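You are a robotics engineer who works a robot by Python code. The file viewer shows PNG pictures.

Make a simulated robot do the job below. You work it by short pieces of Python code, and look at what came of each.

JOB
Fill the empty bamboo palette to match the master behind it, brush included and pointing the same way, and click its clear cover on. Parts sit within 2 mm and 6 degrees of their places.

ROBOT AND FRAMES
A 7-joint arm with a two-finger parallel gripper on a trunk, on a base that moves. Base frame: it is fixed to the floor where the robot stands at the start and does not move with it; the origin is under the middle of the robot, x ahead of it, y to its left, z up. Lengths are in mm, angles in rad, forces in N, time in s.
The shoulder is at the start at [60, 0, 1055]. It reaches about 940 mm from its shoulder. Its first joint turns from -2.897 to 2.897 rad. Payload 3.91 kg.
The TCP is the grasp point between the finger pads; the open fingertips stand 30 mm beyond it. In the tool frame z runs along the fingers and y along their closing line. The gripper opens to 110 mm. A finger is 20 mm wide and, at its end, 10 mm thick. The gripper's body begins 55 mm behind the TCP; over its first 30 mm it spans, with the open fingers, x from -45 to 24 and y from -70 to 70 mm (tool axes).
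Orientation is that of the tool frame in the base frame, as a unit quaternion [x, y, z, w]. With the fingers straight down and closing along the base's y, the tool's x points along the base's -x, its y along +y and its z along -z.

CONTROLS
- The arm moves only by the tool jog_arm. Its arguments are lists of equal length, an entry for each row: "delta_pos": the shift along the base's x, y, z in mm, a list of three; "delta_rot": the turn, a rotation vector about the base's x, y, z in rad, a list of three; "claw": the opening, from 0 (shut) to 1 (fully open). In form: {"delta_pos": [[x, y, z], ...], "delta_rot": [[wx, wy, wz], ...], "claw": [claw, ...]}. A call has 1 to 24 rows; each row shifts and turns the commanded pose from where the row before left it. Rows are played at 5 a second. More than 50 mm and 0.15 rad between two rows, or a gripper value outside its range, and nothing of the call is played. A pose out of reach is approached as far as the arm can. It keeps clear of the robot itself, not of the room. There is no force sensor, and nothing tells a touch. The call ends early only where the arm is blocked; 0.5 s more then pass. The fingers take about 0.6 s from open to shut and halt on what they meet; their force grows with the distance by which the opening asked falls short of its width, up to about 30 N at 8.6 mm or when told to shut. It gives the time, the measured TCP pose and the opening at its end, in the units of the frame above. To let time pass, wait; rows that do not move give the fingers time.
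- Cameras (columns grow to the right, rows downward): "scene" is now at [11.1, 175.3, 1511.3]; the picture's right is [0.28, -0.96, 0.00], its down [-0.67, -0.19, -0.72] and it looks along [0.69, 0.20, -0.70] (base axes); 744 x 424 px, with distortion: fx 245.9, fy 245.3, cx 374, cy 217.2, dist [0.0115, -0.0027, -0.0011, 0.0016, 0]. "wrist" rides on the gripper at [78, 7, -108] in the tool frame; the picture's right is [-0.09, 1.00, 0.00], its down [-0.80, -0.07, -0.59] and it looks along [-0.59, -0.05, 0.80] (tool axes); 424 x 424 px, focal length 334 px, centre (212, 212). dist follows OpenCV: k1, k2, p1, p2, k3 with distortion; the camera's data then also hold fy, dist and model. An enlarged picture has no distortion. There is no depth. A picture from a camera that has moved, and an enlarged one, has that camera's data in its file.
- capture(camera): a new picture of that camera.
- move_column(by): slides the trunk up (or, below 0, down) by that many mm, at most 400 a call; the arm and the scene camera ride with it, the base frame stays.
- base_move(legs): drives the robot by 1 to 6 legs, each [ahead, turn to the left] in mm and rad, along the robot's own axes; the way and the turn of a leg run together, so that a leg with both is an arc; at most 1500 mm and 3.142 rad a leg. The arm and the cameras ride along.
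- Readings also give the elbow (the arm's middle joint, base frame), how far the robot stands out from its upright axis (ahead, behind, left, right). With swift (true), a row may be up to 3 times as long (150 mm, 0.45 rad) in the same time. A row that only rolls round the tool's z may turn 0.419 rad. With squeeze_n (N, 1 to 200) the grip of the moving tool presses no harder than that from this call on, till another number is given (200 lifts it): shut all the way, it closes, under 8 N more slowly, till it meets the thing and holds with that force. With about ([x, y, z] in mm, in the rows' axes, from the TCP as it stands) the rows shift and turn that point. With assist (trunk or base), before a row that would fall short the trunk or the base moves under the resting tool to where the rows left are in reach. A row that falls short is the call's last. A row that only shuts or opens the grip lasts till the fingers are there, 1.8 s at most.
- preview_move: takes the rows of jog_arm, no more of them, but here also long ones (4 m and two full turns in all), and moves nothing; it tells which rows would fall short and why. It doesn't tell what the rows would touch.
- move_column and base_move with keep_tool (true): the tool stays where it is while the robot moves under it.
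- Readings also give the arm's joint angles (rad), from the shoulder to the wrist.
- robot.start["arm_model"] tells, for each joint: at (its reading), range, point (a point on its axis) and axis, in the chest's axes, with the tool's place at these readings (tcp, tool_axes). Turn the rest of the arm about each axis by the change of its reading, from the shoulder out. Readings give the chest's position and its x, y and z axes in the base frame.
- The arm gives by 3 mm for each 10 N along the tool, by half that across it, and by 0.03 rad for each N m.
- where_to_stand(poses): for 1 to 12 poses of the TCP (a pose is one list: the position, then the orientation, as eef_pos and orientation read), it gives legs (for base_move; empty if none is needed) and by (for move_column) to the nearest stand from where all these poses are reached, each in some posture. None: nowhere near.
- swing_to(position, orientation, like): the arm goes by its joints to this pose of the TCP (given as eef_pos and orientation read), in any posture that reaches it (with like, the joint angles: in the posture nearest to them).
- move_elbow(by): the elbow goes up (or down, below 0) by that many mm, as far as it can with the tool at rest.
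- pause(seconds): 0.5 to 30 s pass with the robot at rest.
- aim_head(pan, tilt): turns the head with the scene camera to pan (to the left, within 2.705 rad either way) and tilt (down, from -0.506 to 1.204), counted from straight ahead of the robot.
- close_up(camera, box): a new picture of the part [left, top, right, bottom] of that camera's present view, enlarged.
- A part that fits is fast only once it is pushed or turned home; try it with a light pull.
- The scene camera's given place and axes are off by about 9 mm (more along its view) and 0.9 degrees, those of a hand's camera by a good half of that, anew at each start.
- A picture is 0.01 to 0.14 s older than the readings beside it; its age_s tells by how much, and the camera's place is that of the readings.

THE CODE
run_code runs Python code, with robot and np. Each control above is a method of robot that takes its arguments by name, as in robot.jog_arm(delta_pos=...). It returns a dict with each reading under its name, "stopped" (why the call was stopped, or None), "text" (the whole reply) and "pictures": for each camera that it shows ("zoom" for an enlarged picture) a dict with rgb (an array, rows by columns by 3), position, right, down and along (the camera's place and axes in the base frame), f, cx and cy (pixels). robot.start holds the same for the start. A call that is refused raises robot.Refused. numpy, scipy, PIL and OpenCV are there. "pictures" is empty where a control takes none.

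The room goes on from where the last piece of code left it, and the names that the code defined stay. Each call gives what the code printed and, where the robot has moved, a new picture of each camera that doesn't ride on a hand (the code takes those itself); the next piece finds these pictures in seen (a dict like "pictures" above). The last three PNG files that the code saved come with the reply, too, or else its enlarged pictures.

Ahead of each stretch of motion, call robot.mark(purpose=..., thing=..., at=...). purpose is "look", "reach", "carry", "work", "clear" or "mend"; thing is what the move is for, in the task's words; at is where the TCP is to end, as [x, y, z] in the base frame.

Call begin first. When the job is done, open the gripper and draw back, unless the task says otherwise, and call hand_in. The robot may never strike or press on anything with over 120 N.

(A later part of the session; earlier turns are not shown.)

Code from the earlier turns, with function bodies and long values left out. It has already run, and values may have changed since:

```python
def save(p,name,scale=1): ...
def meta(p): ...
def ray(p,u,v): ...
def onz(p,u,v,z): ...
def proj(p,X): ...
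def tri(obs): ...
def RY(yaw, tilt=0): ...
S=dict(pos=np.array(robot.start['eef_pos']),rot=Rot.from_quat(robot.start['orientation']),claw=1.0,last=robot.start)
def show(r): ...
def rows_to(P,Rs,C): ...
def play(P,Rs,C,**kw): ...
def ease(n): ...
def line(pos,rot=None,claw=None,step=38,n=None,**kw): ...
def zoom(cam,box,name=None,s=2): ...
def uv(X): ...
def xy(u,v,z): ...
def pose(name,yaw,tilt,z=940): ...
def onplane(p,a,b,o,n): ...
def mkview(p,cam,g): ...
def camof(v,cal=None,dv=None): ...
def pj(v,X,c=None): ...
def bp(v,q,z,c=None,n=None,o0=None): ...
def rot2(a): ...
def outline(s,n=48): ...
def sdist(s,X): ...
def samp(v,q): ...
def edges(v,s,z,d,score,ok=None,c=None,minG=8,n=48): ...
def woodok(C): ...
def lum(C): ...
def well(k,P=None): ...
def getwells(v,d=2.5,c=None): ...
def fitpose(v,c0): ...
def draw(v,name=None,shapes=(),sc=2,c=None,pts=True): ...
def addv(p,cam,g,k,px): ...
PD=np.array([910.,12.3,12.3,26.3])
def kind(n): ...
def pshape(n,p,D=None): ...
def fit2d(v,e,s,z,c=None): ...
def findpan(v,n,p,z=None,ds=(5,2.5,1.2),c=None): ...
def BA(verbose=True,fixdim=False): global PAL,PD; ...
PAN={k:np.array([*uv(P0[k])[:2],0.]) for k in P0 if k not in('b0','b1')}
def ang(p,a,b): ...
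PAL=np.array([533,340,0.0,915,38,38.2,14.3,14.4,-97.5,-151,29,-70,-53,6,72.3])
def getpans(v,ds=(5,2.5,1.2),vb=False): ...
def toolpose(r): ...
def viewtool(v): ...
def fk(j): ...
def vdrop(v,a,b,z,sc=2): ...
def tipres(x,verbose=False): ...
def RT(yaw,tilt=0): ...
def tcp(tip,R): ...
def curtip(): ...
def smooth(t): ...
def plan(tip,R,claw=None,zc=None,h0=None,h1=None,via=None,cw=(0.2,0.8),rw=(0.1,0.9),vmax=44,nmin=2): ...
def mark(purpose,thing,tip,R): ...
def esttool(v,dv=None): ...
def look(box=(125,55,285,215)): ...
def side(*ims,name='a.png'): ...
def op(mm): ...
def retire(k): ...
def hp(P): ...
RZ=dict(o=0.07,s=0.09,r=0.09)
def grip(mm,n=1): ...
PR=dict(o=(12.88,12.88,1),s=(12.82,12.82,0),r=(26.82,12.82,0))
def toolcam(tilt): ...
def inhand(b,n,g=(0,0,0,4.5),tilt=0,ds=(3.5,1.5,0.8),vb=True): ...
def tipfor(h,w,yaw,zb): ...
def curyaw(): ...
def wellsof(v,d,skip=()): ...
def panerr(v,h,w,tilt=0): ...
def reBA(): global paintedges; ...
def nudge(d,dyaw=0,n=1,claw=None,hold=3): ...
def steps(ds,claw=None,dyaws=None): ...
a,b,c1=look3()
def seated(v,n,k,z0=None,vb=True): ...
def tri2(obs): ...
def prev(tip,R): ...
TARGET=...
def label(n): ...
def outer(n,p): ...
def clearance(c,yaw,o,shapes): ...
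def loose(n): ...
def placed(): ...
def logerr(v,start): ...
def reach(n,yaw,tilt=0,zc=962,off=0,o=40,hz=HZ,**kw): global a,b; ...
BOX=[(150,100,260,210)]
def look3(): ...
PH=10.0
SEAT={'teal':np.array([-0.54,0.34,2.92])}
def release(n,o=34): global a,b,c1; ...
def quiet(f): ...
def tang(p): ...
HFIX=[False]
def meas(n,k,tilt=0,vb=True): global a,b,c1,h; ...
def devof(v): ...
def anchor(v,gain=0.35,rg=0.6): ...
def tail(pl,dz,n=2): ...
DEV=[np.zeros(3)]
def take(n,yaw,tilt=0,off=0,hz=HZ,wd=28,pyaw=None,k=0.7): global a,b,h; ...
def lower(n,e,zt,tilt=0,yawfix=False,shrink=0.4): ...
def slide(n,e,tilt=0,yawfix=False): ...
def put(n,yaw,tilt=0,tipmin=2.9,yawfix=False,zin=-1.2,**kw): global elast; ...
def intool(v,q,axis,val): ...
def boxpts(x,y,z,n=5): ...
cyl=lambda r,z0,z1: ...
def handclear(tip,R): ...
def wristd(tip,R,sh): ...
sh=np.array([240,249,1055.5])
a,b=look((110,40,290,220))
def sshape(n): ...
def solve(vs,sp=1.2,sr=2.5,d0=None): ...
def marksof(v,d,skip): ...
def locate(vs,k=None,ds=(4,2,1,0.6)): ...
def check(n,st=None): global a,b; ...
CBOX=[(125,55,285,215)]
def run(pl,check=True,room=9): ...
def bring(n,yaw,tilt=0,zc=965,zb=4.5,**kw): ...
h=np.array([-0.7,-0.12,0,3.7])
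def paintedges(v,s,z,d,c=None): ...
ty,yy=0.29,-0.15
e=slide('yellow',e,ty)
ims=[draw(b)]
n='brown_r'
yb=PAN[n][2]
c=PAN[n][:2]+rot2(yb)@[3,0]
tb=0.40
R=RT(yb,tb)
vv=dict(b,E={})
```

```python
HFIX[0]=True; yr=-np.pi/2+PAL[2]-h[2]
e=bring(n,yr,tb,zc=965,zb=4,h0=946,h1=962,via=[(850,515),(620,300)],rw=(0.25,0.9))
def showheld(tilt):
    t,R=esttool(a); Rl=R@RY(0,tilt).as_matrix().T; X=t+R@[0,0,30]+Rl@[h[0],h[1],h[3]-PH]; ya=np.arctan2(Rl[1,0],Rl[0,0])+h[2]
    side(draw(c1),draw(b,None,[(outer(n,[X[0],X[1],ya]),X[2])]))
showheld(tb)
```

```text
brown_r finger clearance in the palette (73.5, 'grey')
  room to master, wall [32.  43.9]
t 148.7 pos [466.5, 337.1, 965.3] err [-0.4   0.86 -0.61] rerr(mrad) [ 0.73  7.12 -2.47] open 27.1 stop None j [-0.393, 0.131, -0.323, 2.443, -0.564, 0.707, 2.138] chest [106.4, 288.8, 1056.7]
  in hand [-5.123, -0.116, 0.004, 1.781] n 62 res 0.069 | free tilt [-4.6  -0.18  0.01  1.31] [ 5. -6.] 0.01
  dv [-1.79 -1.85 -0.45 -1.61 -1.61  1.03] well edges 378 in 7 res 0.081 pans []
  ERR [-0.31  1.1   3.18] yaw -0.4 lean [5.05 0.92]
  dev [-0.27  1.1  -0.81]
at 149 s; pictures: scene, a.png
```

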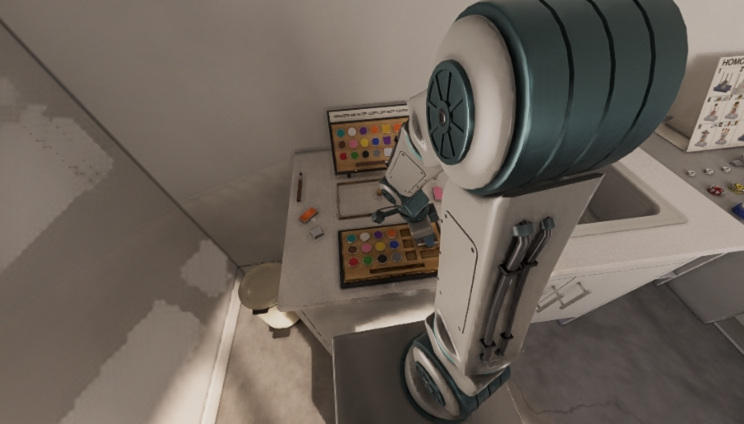

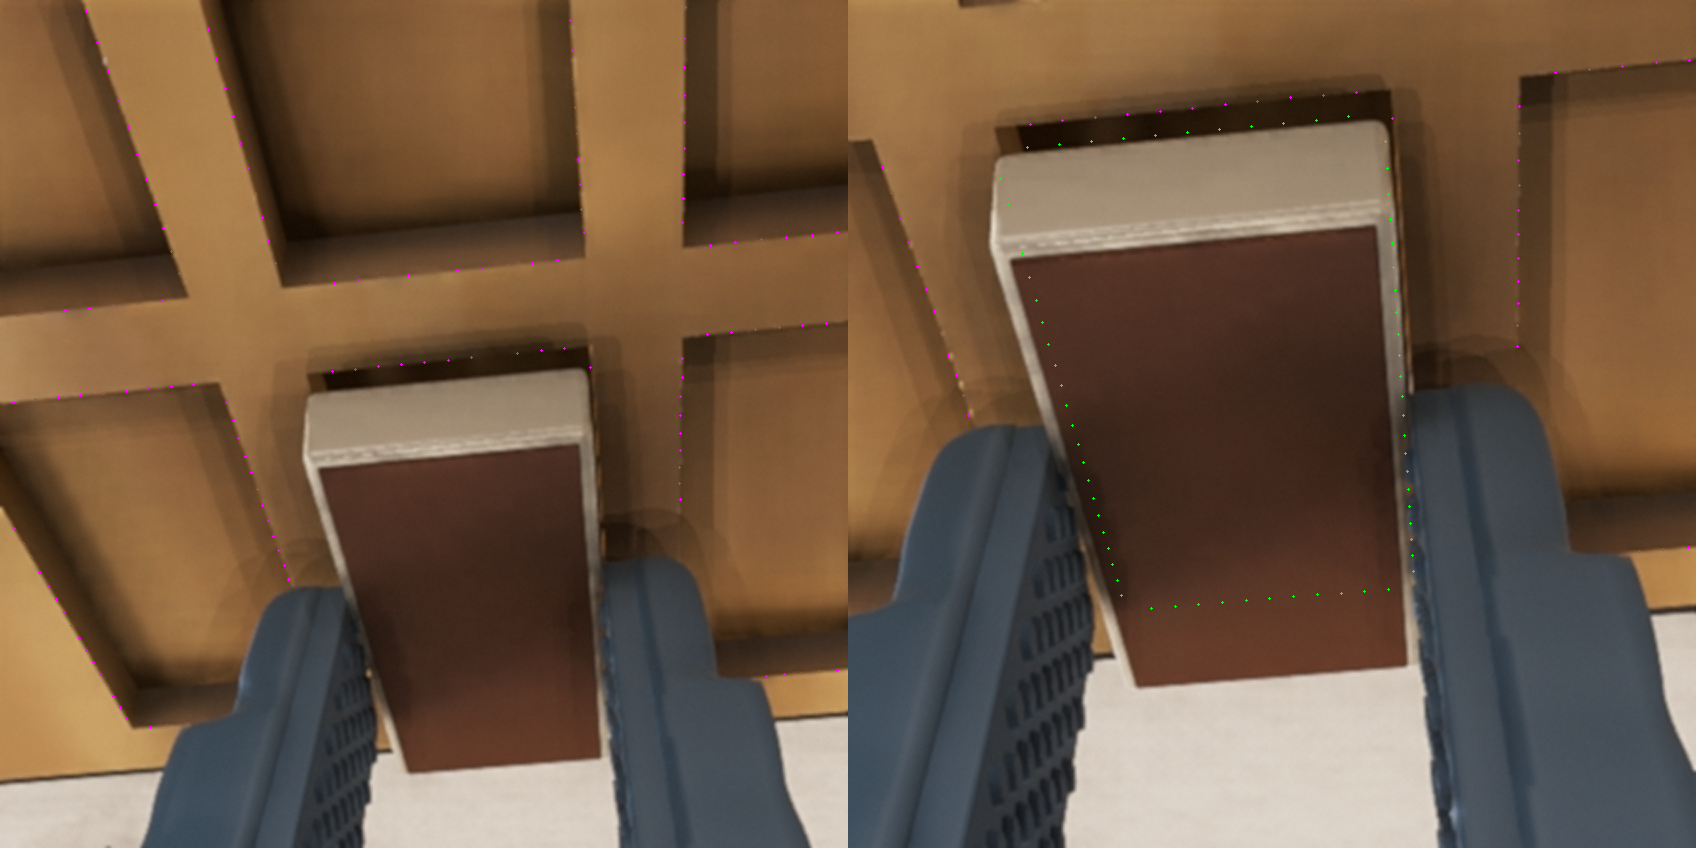

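```python
e=lower(n,e,-2.2,tb); showheld(tb)
```

```text
t 149.6 pos [467.9, 333.9, 960.9] err [ 0.63 -1.77  0.7 ] rerr(mrad) [ 1.96  6.16 -0.62] open 27.1 stop None j [-0.391, 0.143, -0.325, 2.449, -0.567, 0.689, 2.143] chest [106.0, 288.5, 1056.8]
  in hand [-5.025, -0.129, 0.004, 1.693] n 62 res 0.057 | free tilt [-4.61 -0.18  0.01  1.33] [ 6. -5.] 0.01
  dv [-1.51 -3.   -2.24 -4.62  0.73  0.06] well edges 392 in 7 res 0.100 pans []
  ERR [-0.16  0.71 -1.06] yaw 1.8 lean [3.75 1.27]
  asked [ 0.2  -0.65] unasked: tangential 0.25 radial -0.10 z 1.14
at 150 s; pictures: scene, a.png
```

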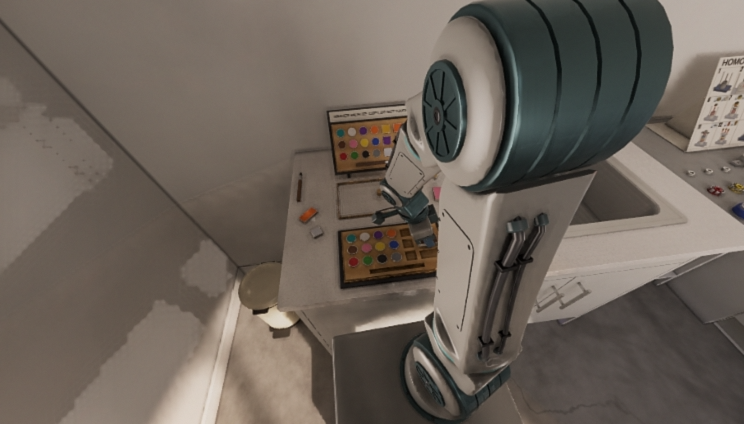

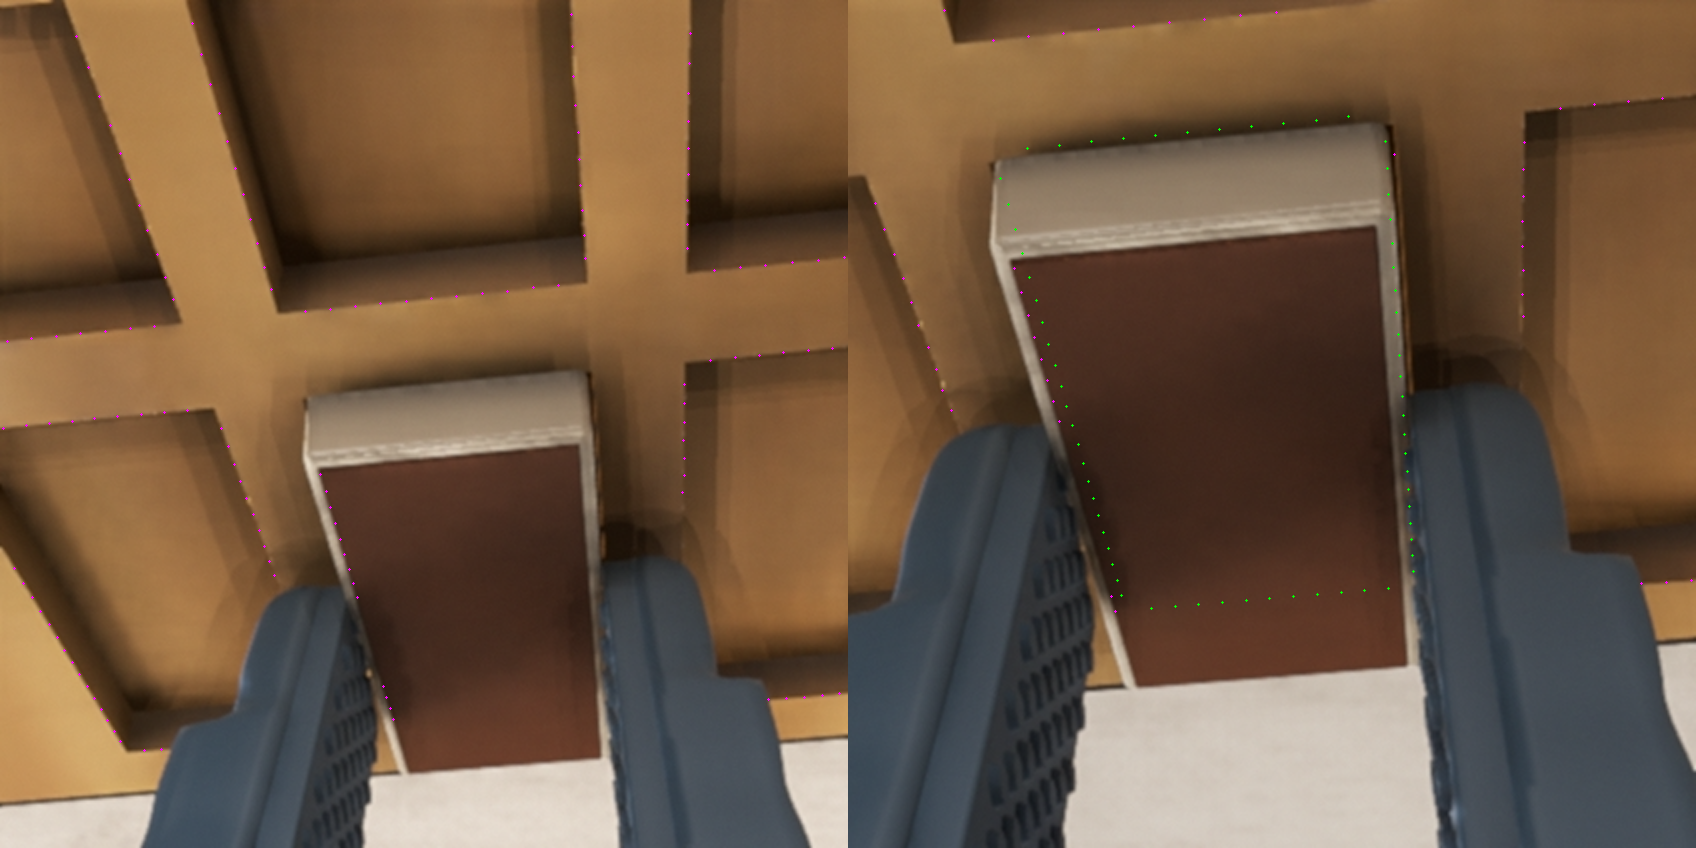

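```python
steps([[0.1,-0.6,0.1],[0,0,-0.6]]); e=meas(n,TARGET[n],tb); ims=[draw(b)]
if e[0][2]<-1.3 and np.hypot(*e[0][:2])<1.2:
    release(n); ims.append(draw(b)); HFIX[0]=False
side(*ims)
```

```text
t 150.1 pos [468.9, 336.1, 960.1] err [1.37 0.98 0.4 ] rerr(mrad) [-1.19  9.14  1.51] open 27.1 stop None j [-0.391, 0.148, -0.325, 2.447, -0.569, 0.688, 2.143] chest [106.3, 288.7, 1056.5]
  in hand [-4.264, -0.216, 0.005, 0.985] n 62 res 0.038 | free tilt [-4.64 -0.19  0.    1.32] [3. 4.] 0.011
  dv [-2.   -2.18 -1.84 -2.02 -1.31  0.06] well edges 380 in 7 res 0.073 pans []
  ERR [ 0.37  0.23 -2.35] yaw 0.1 lean [6.43 1.13]
t 150.7 pos [468.8, 336.3, 960.1] err [1.27 1.18 0.4 ] rerr(mrad) [ 1.4  -0.89  0.74] open 34.0 stop None j [-0.394, 0.145, -0.326, 2.452, -0.579, 0.681, 2.159] chest [106.4, 288.7, 1056.7]
  dv [-1.86 -2.09 -1.47 -2.   -0.83  1.74] well edges 346 in 6 res 0.090 pans []
  seated brown_r [0.35 0.66 2.95] yaw 3 n 62 res 0.083 tilt [-8. -0.]
  seen-commanded: tip [ 0.35  1.77 -0.49] rot [-3.46 -2.87  1.72]
at 151 s; pictures: scene, a.png
```

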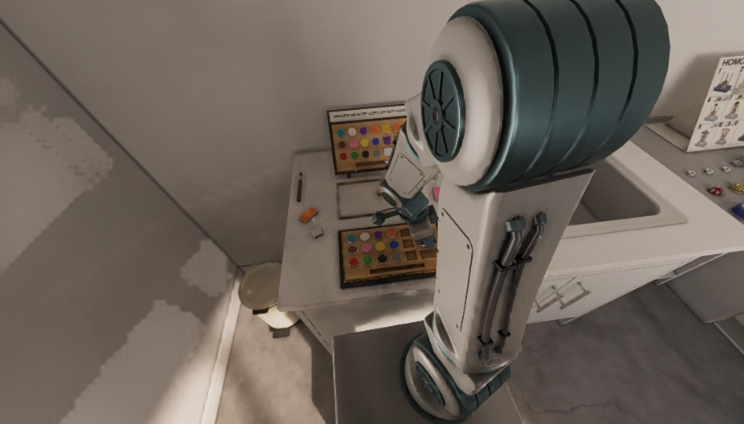

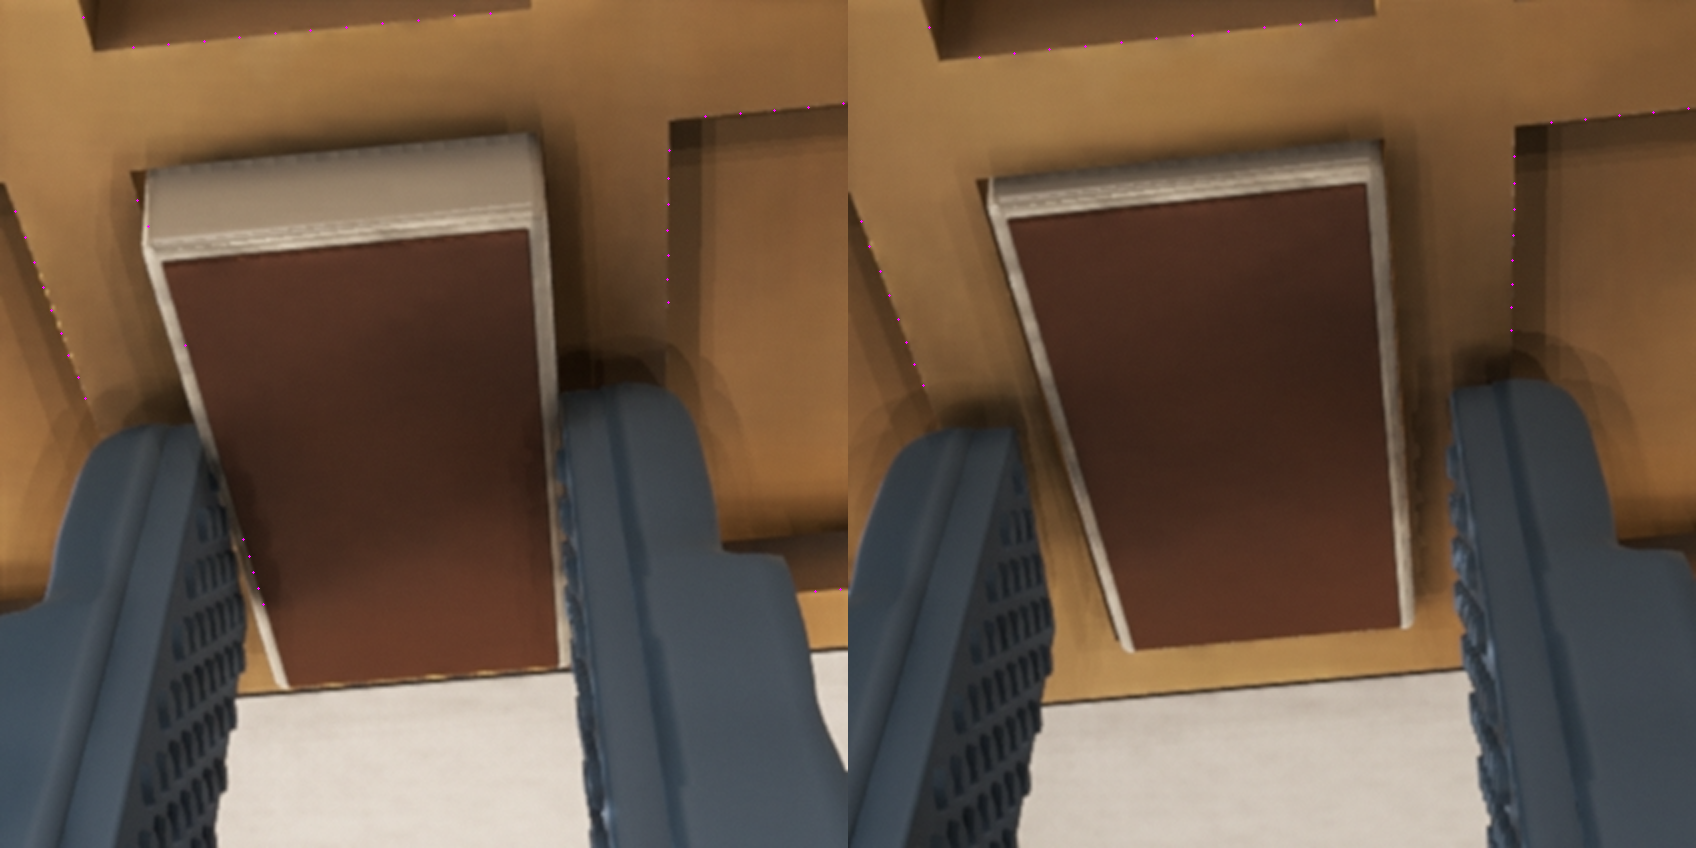

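```python
SEAT['brown_r']=np.array([0.35,0.4,3.1])
n='orange_r'; yo=PAN[n][2]+np.pi/2; CBOX[0]=(110,55,290,235); BOX[0]=(115,75,285,245)
if reach(n,yo,zc=962,o=68,h0=956,h1=950):
    im0=draw(b); take(n,yo,hz=3.0,wd=56); side(im0,draw(b))
```

```text
orange_r finger clearance (35.4, 'silver_s')
t 156.0 pos [538.8, 679.6, 973.0] err [ 2.48 -0.65 -1.38] rerr(mrad) [-6.21 -1.21 -2.08] open 67.5 stop None j [-0.288, 0.565, 0.307, 1.677, -0.209, 0.935, -0.077] chest [106.2, 288.7, 1056.7]
t 156.9 pos [541.4, 690.1, 957.9] err [3.29 0.2  1.49] rerr(mrad) [-7.19  0.53 -2.08] open 67.5 stop None j [-0.305, 0.606, 0.298, 1.658, -0.22, 0.913, -0.059] chest [106.3, 288.8, 1056.7]
  pan seen - map [0.44 1.87 0.  ] n 62 res 0.041 dr 0.15
  dv [-0.55 -0.73  0.15 -0.07 -0.32 -0.04]
  dev [ 2.72 -1.22  0.32] [-5.39  1.07 -1.11]
t 158.3 pos [539.1, 691.2, 943.7] err [ 3.09  0.03 -0.48] rerr(mrad) [-7.19  0.53 -2.08] open 55.3 stop None j [-0.314, 0.623, 0.293, 1.67, -0.227, 0.887, -0.049] chest [106.3, 288.8, 1056.7]
  in hand [-0.832, -0.118, -1.58, 4.142] n 48 res 0.03 | free tilt [-0.72 -0.14 -1.58  3.92] [10. -6.] 0.019
at 158 s; pictures: scene, a.png
```

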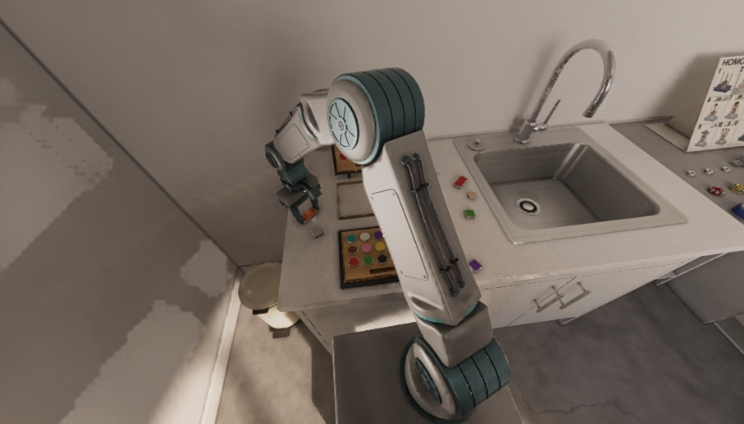

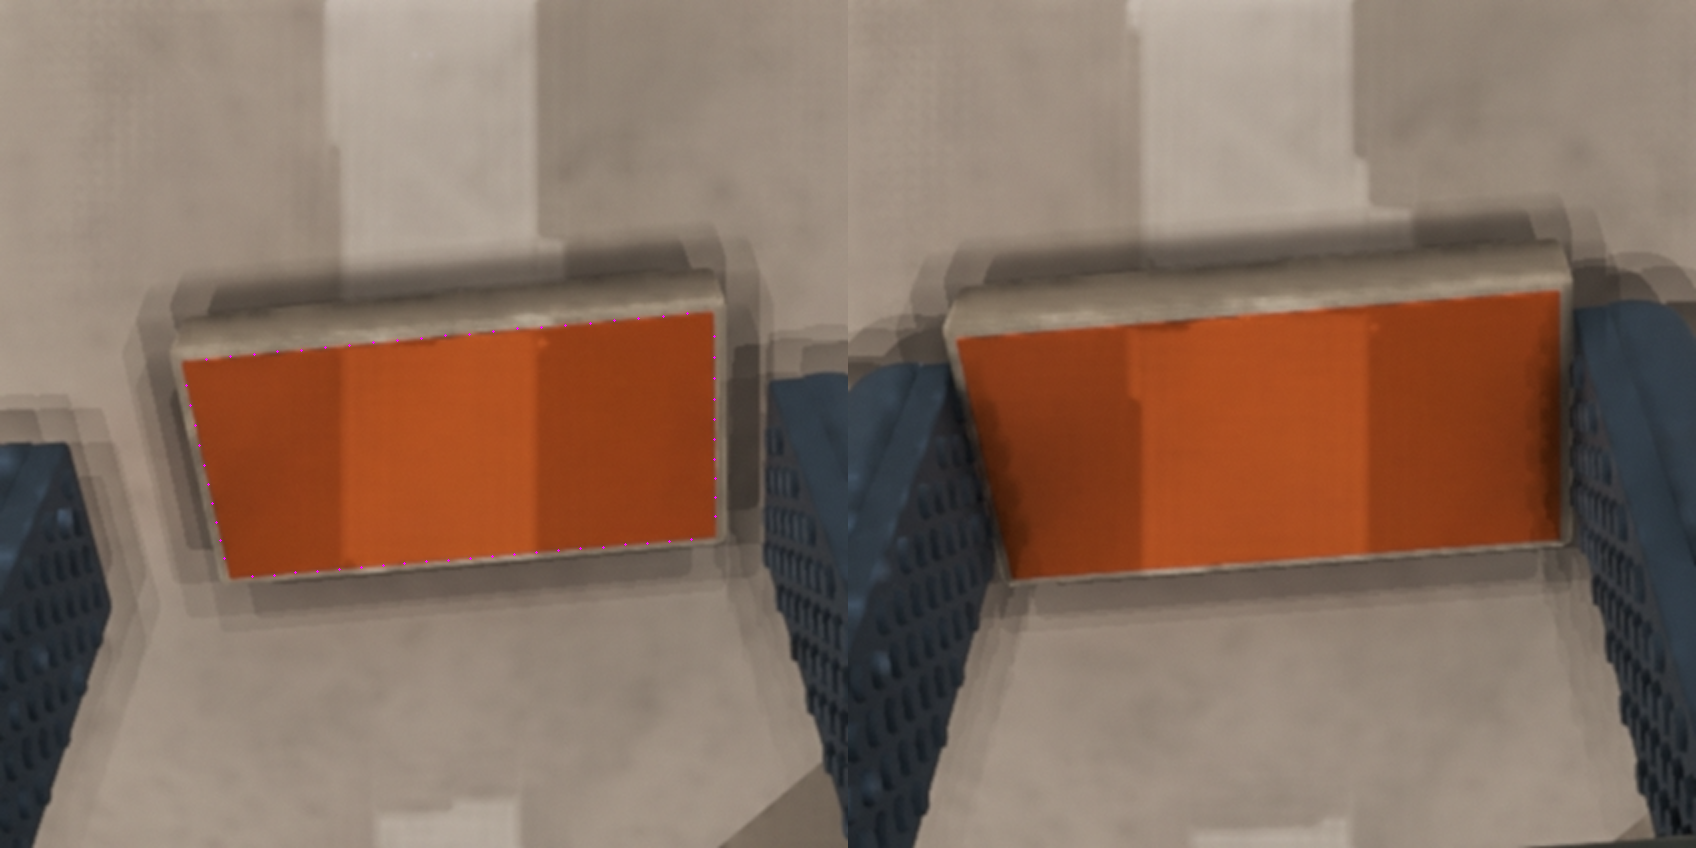

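```python
yo=PAL[2]-(h[2]+np.pi/2); w=well((0,5)); R=RT(yo); tp=tipfor(h,w,yo,PAL[3]+22)
mark('carry',label(n),tipfor(h,w,yo,PAL[3]-2),R)
run(plan(tp+[55,0,0],R,zc=965,h0=952,h1=962,via=[(670,430),(640,270)]))
before=np.array(S['last']['eef_pos'])
r=robot.base_move(legs=[[-55,0]]); print(r['stopped'],r['eef_pos'],r['chest position'],r['robot x, y, heading'])
S['pos']=S['pos']+np.array(r['eef_pos'])-before; S['last']=r
SH=np.array([185.,249.]); sh=np.array([185,249,1056])
e=meas(n,(0,5)); anchor(a,0.8,0.6); showheld(0)
```

```text
t 161.1 pos [559.2, 353.1, 981.5] err [ 0.21 -0.6  -2.27] rerr(mrad) [-7.94 -1.01  0.42] open 55.3 stop None j [0.173, 0.248, 0.024, 2.135, -0.021, 0.757, -0.112] chest [106.2, 288.7, 1056.7]
None [505.7, 340.2, 981.3] [51.9, 274.4, 1055.4] [52.8, 273.6, 0.274]
  in hand [-0.777, -0.12, -1.58, 4.031] n 57 res 0.027 | free tilt [-0.78 -0.14 -1.58  4.03] [ 6. -1.] 0.02
  dv [ 0.92 -1.78  0.49  2.52  0.04 -0.65] well edges 225 in 4 res 0.055 pans ['brown_r', 'orange']
  ERR [-1.58  0.56 19.18] yaw 5.5 lean [0.6  7.85]
  seen-commanded: tip [-1.63 -1.33 -2.51] rot [-7.85  0.62  5.32]
at 162 s; pictures: scene, a.png
```

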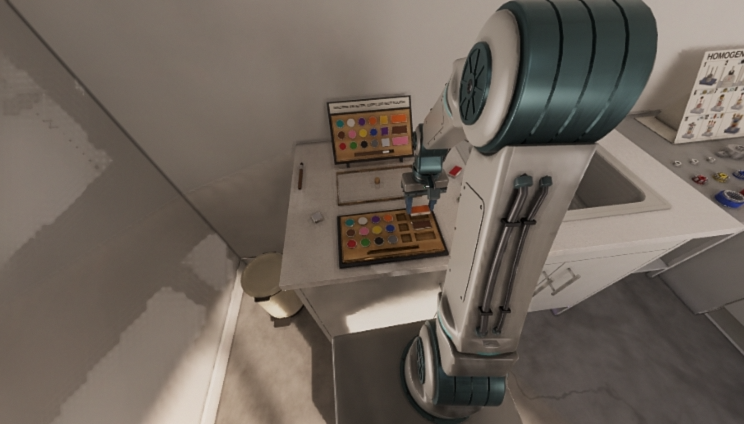

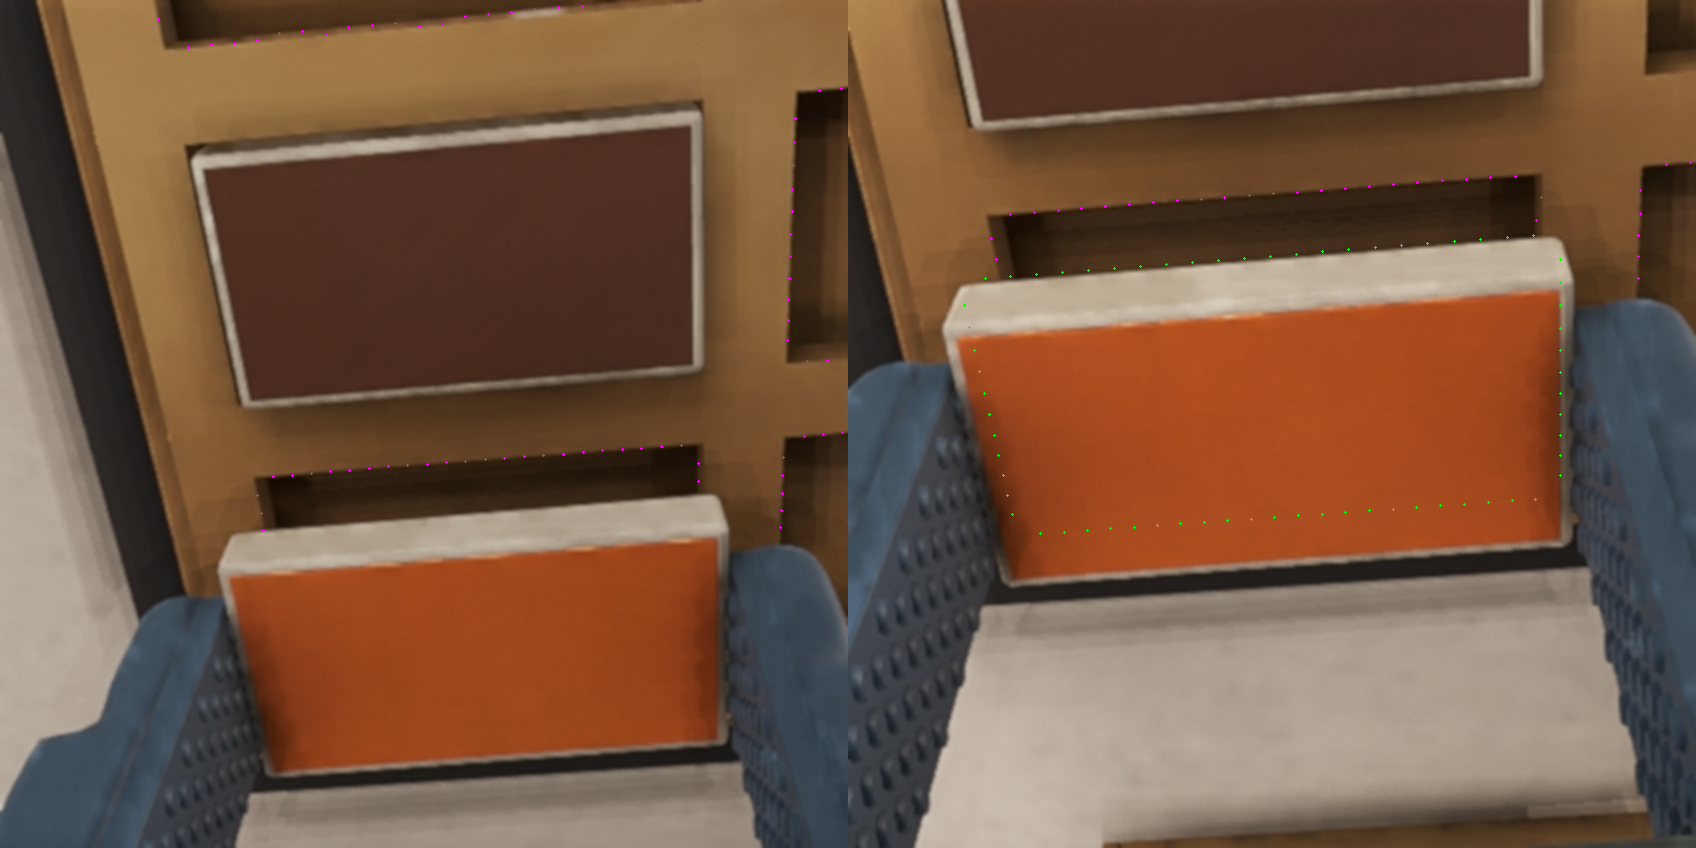

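```python
yo=PAL[2]-(h[2]+np.pi/2)
run(plan(tipfor(h,w,yo,PAL[3]+3.5),RT(yo),nmin=3))
e=meas(n,(0,5)); DEV[0]=devof(a)[0]
e=lower(n,e,max(-3,3.1+h[3]-PH),0,yawfix=abs(e[1])>0.006,shrink=0.3); showheld(0)
```

```text
t 163.1 pos [507.4, 338.0, 964.5] err [ 1.44 -0.91 -0.88] rerr(mrad) [-7.68 -2.99  2.62] open 55.3 stop None j [0.173, 0.283, 0.023, 2.147, -0.023, 0.712, -0.112] chest [51.7, 274.4, 1055.5]
  in hand [-0.762, -0.117, -1.58, 3.999] n 57 res 0.028 | free tilt [-0.76 -0.14 -1.58  3.98] [ 6. -2.] 0.021
  dv [ 0.76 -1.01  0.21  3.22 -0.46  0.93] well edges 172 in 4 res 0.070 pans ['blue', 'brown_r', 'orange']
  ERR [-0.49 -1.42  2.69] yaw 5.0 lean [2.45 6.57]
t 164.0 pos [508.1, 340.8, 961.5] err [2.08 0.83 2.02] rerr(mrad) [-5.7  -2.74  2.62] open 55.3 stop None j [0.171, 0.291, 0.024, 2.15, -0.021, 0.7, -0.108] chest [51.5, 274.3, 1055.5]
  in hand [-0.761, -0.128, -1.58, 3.998] n 57 res 0.025 | free tilt [-0.76 -0.15 -1.58  3.99] [ 5. -1.] 0.02
  dv [ 0.26 -1.14 -1.56  1.81 -1.74 -2.47] well edges 124 in 3 res 0.096 pans ['blue', 'brown_r', 'orange']
  ERR [-0.18  1.16 -0.83] yaw 6.2 lean [1.1  8.68]
  asked [0.34 1.  ] unasked: tangential 1.55 radial -0.26 z 2.07
at 164 s; pictures: scene, a.png
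```

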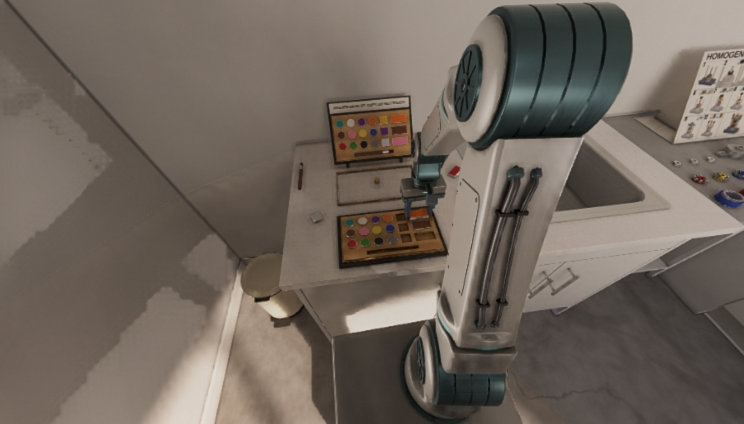

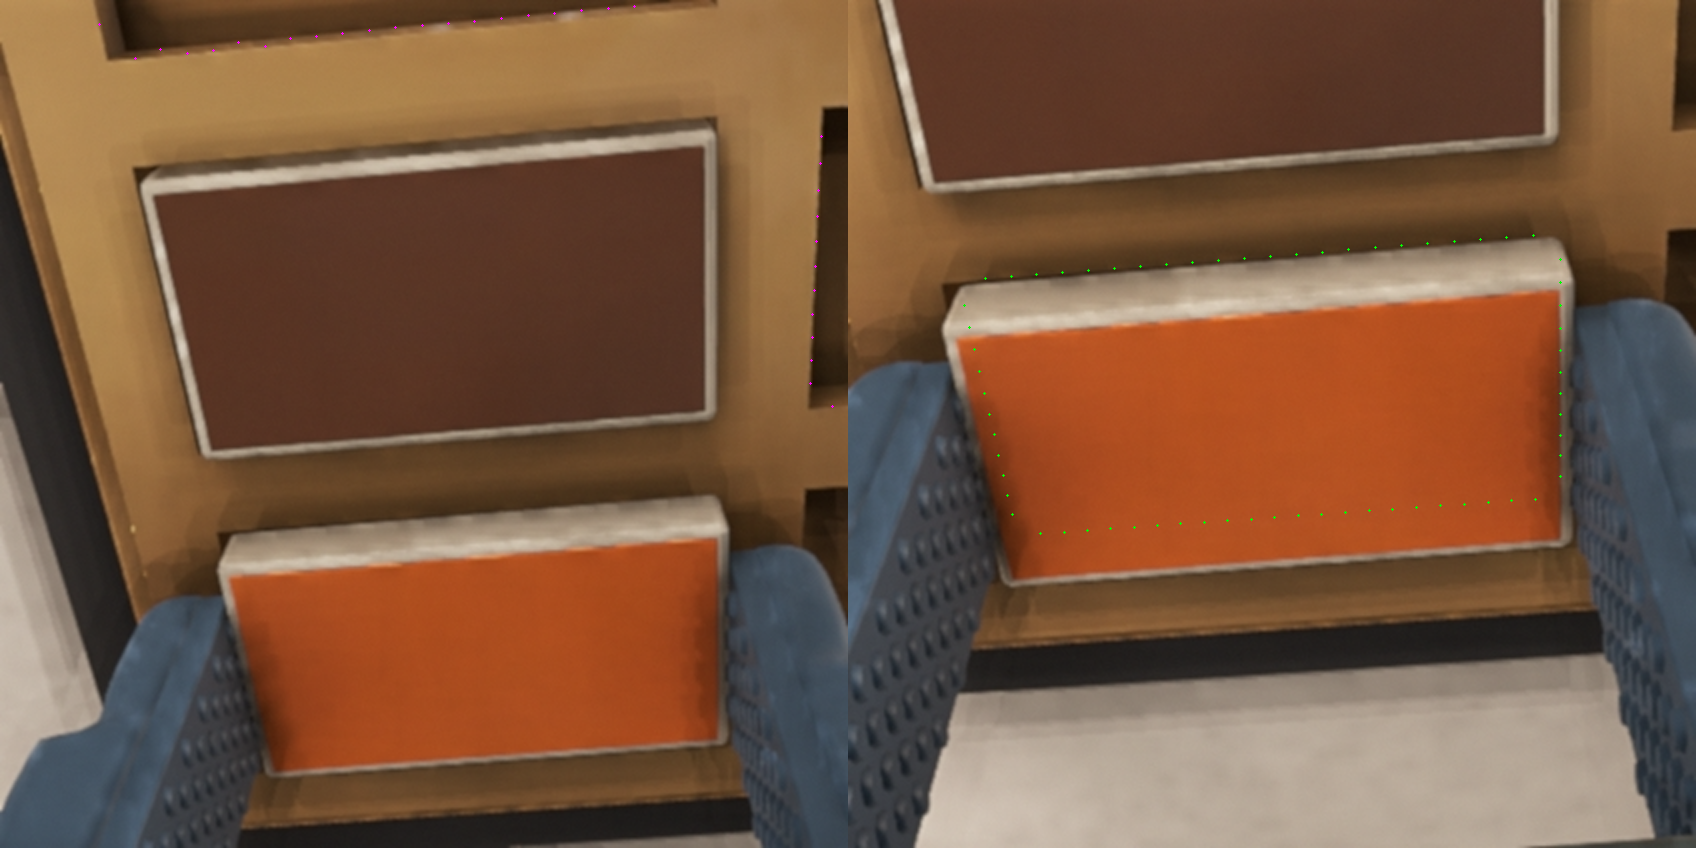

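```python
steps([[0.1,-0.5,0.5],[0.1,-0.45,0],[0,0,-0.4]],dyaws=[-0.003,-0.002,0]); e=meas(n,TARGET[n]); ims=[draw(b)]
if e[0][2]<-1.5 and np.hypot(*e[0][:2])<1.2:
    release(n,62); ims.append(draw(b))
side(*ims)
```

```text
t 164.6 pos [506.7, 339.6, 961.6] err [0.24 0.5  2.02] rerr(mrad) [-5.71 -2.73 -0.32] open 55.3 stop None j [0.171, 0.291, 0.023, 2.15, -0.019, 0.7, -0.105] chest [51.7, 274.4, 1055.4]
  in hand [-0.777, -0.119, -1.58, 4.022] n 57 res 0.029 | free tilt [-0.79 -0.14 -1.58  4.03] [ 6. -1.] 0.019
  dv [ 0.75 -2.31  0.31  0.98 -0.93 -2.23] well edges 125 in 3 res 0.089 pans ['blue', 'brown_r', 'orange']
  ERR [-0.23  0.02 -1.31] yaw -2.7 lean [0.88 6.79]
at 165 s; pictures: scene, a.png
```

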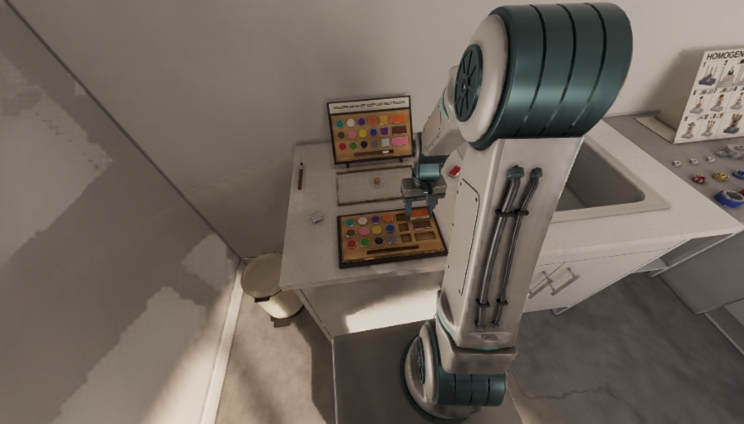

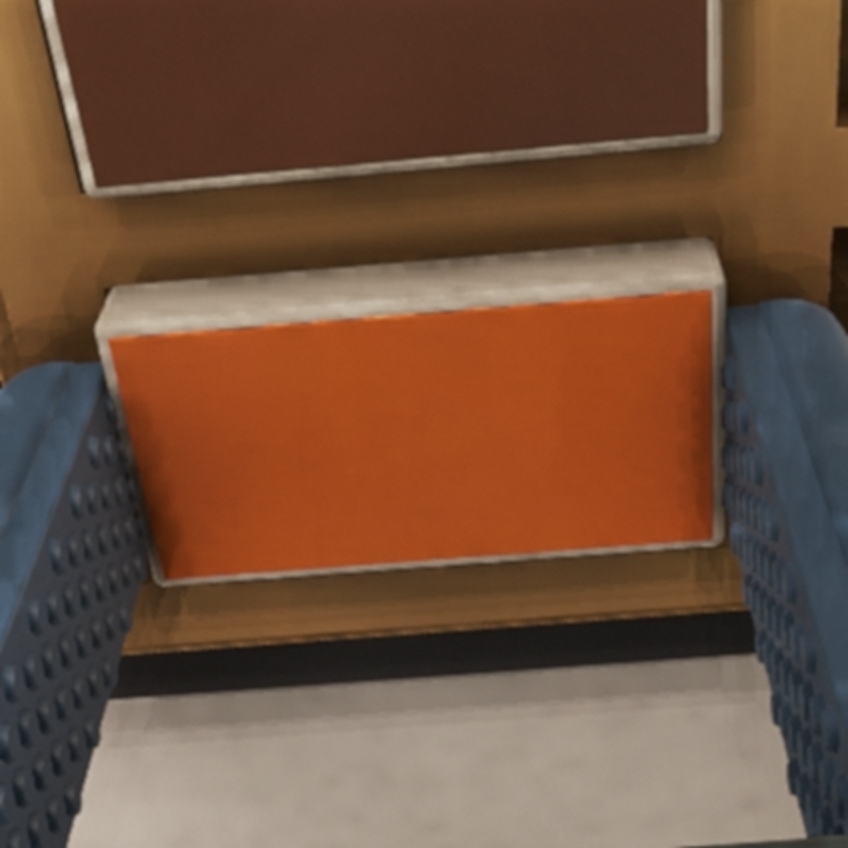

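```python
steps([[0.55,0,0.0],[0,0,-0.7]]); e=meas(n,TARGET[n]); ims=[draw(b)]
if e[0][2]<-2.0 and np.hypot(*e[0][:2])<1.2:
    release(n,62); ims.append(draw(b))
side(*ims)
```

```text
t 165.2 pos [508.1, 339.4, 960.7] err [1.11 0.15 1.82] rerr(mrad) [-5.71 -2.73 -0.32] open 55.3 stop None j [0.171, 0.295, 0.023, 2.147, -0.019, 0.7, -0.105] chest [51.7, 274.3, 1055.5]
  in hand [-0.761, -0.124, -1.58, 4.001] n 57 res 0.027 | free tilt [-0.77 -0.14 -1.58  4.01] [ 6. -1.] 0.019
  dv [ 0.99 -0.11  0.35  1.25 -0.   -2.7 ] well edges 149 in 4 res 0.076 pans ['blue', 'brown_r', 'orange']
  ERR [ 0.72 -0.06 -2.28] yaw -2.3 lean [0.96 4.52]
t 165.8 pos [508.2, 339.4, 960.6] err [1.21 0.15 1.72] rerr(mrad) [-5.71 -2.73 -0.32] open 62.6 stop None j [0.171, 0.295, 0.023, 2.147, -0.019, 0.698, -0.105] chest [51.7, 274.4, 1055.5]
  dv [ 1.2  -0.38  0.39  0.68 -1.67 -3.52] well edges 113 in 3 res 0.089 pans ['blue', 'brown_r', 'orange']
  seated orange_r [ 0.7  -0.09  2.47] yaw 3 n 62 res 0.019 tilt [1. 3.]
  seen-commanded: tip [-0.33 -0.09  0.64] rot [-6.52  0.31  2.18]
at 166 s; pictures: scene, a.png
```

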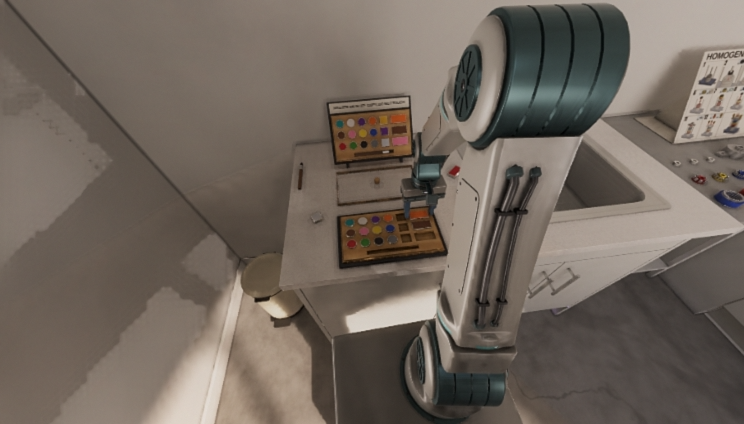

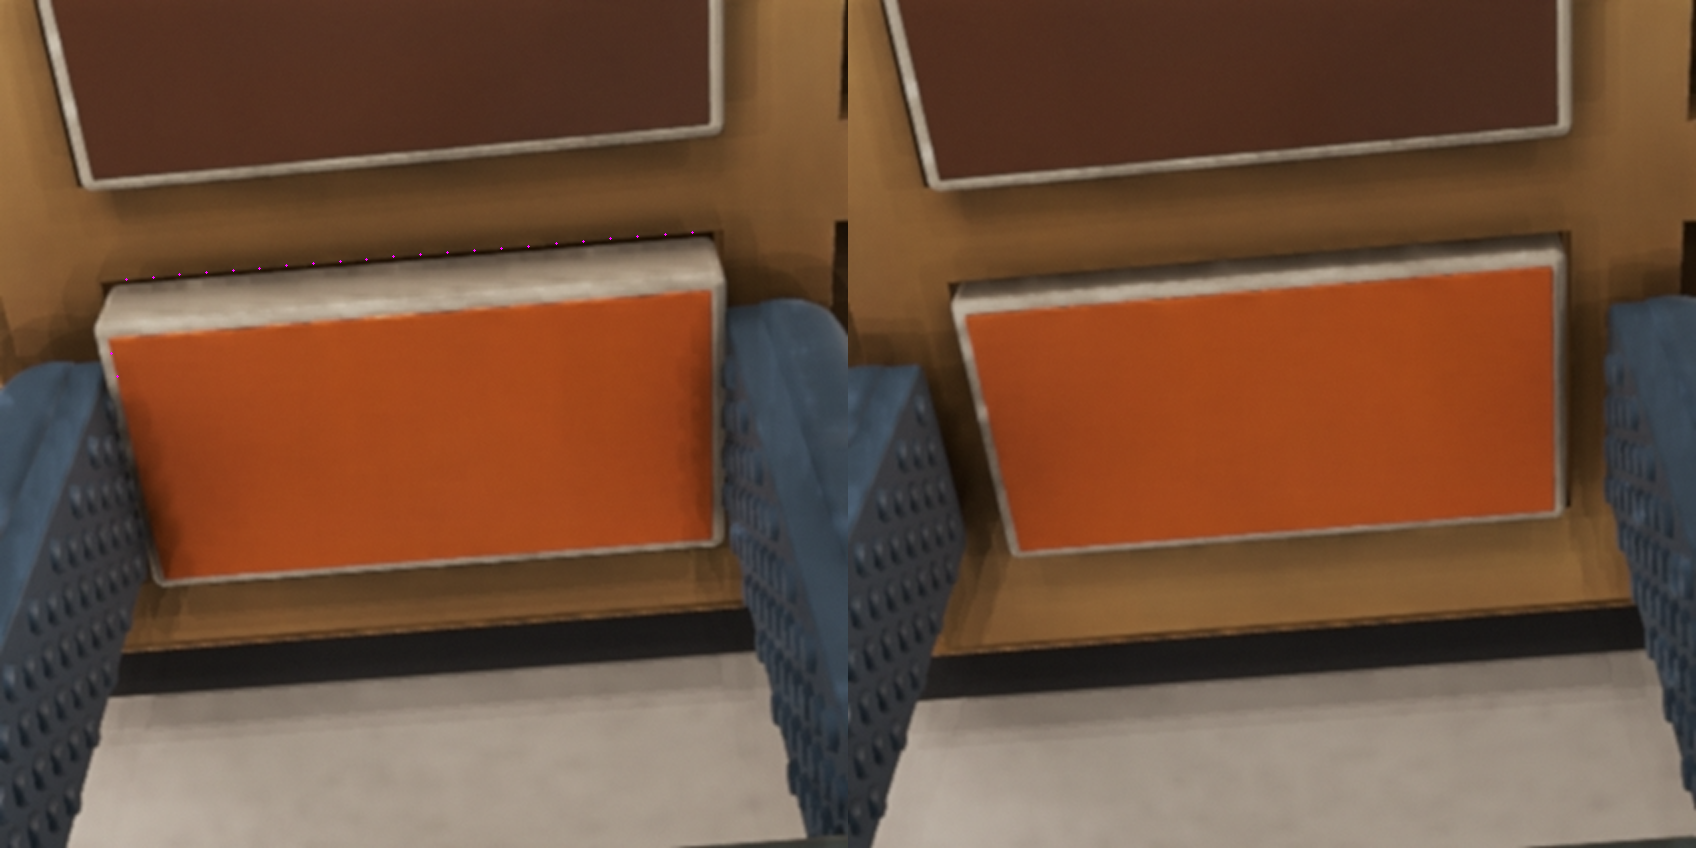

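```python
PR['r']=(26.72,12.78,0); PR['s']=(12.77,12.77,0); SEAT['orange_r']=np.array([0.4,-0.1,3.1]); RZ.update(r=0.02,s=0.03)
n='pink_r'; yo=PAN[n][2]+np.pi/2
if reach(n,yo,zc=952,o=68,h0=950,h1=948,**{}):
    im0=draw(b); take(n,yo,hz=3.2,wd=56); hh=inhand(b,n,h,ds=(0.7,0.45)); side(im0,draw(b)); b['E'].pop('held')
```

```text
pink_r finger clearance (23.3, 'gold_s')
t 169.4 pos [669.8, 288.8, 957.2] err [1.72 0.87 0.79] rerr(mrad) [-2.95  2.7  -2.91] open 67.7 stop None j [0.469, 0.649, 0.276, 1.573, -0.208, 0.948, -1.503] chest [51.9, 274.3, 1055.5]
  pan seen - map [-0.33 -0.09  0.01] n 62 res 0.043 dr 0.06
  dv [-0.09  0.3   0.27  1.61 -0.36 -0.17]
  dev [ 0.91 -0.33  0.17] [-1.69  3.09 -0.51]
t 170.5 pos [668.5, 287.7, 944.9] err [ 1.23 -0.2   0.81] rerr(mrad) [-2.95  2.7  -2.91] open 55.0 stop None j [0.468, 0.665, 0.272, 1.585, -0.213, 0.923, -1.499] chest [51.7, 274.3, 1055.5]
  in hand [0.02, 0.09, -1.566, 3.884] n 54 res 0.046 | free tilt [ 0.03 -0.04 -1.56  3.86] [19. -4.] 0.029
  in hand [0.015, 0.104, -1.566, 3.879] n 54 res 0.031 | free tilt [ 0.14 -0.02 -1.56  3.62] [10. -6.] 0.026
at 171 s; pictures: scene, a.png
```

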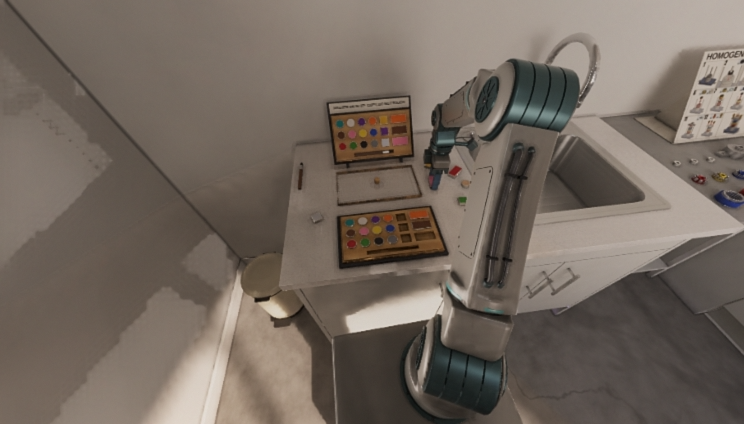

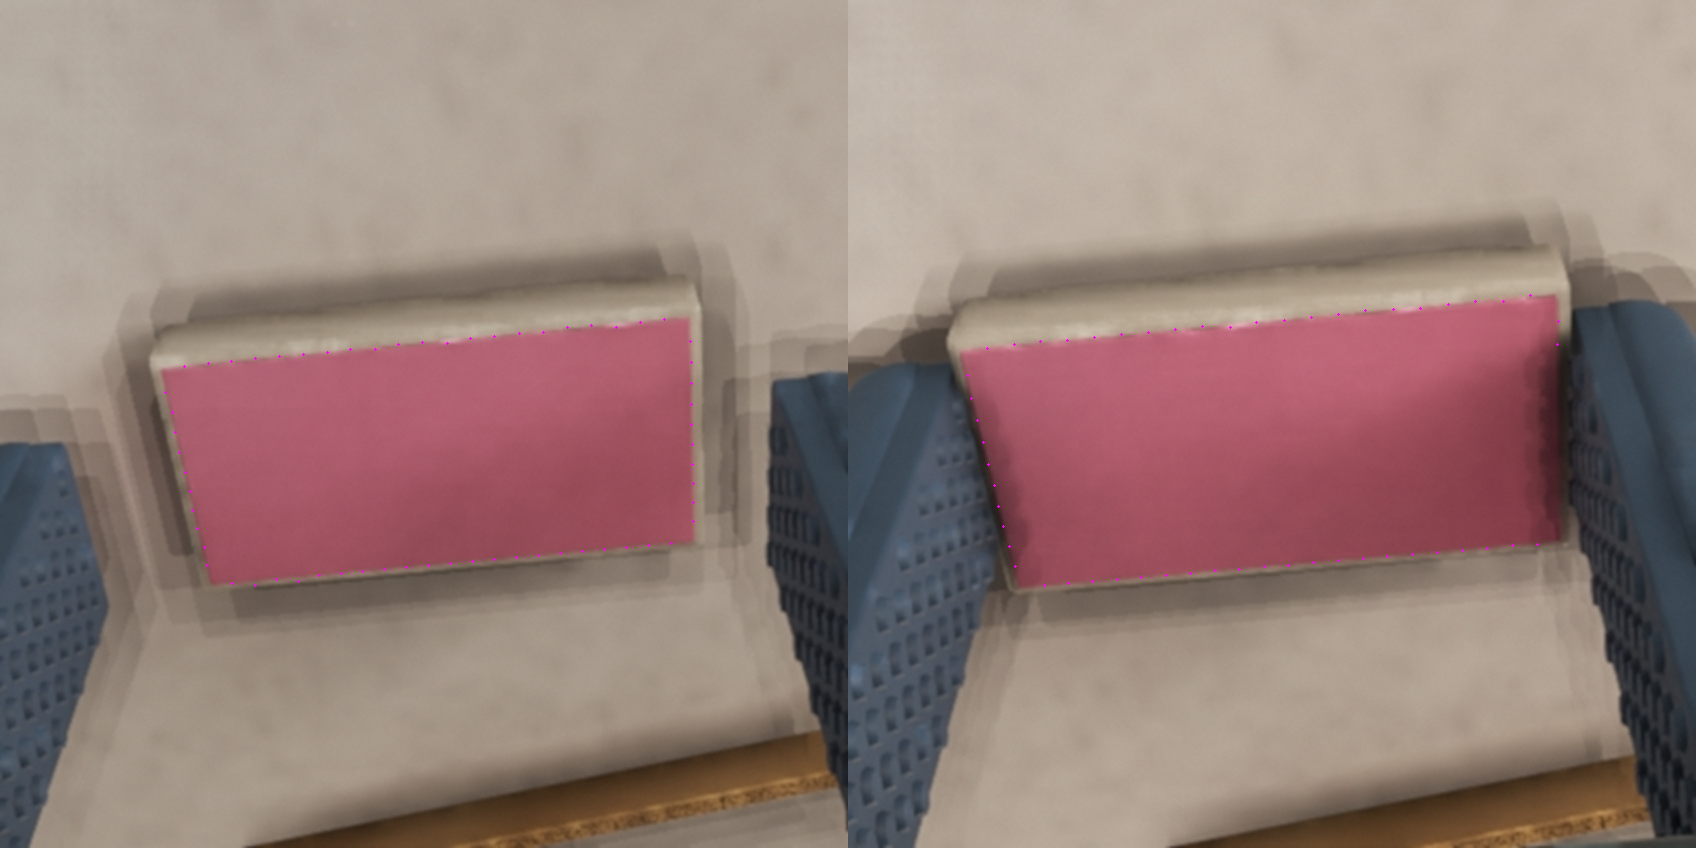

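```python
h[1]=-0.08; HFIX[0]=True
yo=PAL[2]-(h[2]+np.pi/2)
e=bring(n,yo,0,zc=958,zb=4,h0=950,h1=958); showheld(0)
```

```text
pink_r finger clearance in the palette (13.8, 'brown_r')
t 174.5 pos [430.2, 319.0, 964.6] err [-1.24 -1.42 -1.43] rerr(mrad) [1.75 2.22 2.56] open 54.9 stop None j [0.248, 0.122, 0.065, 2.379, -0.014, 0.642, -0.136] chest [51.7, 274.4, 1055.5]
  in hand [-0.78, 0.115, -1.567, 5.695] n 34 res 0.277 | free tilt [-0.47  0.13 -1.56  6.16] [  29. -101.] 0.103
  dv [ 0.82 -2.25 -0.58 -5.41 -4.74 -1.63] well edges 100 in 4 res 0.066 pans ['brown_r', 'grey', 'orange_r']
  ERR [-1.96 -0.65  3.86] yaw 2.1 lean [-2.67  3.7 ]
  dev [-1.97 -0.63 -0.14]
at 175 s; pictures: scene, a.png
```

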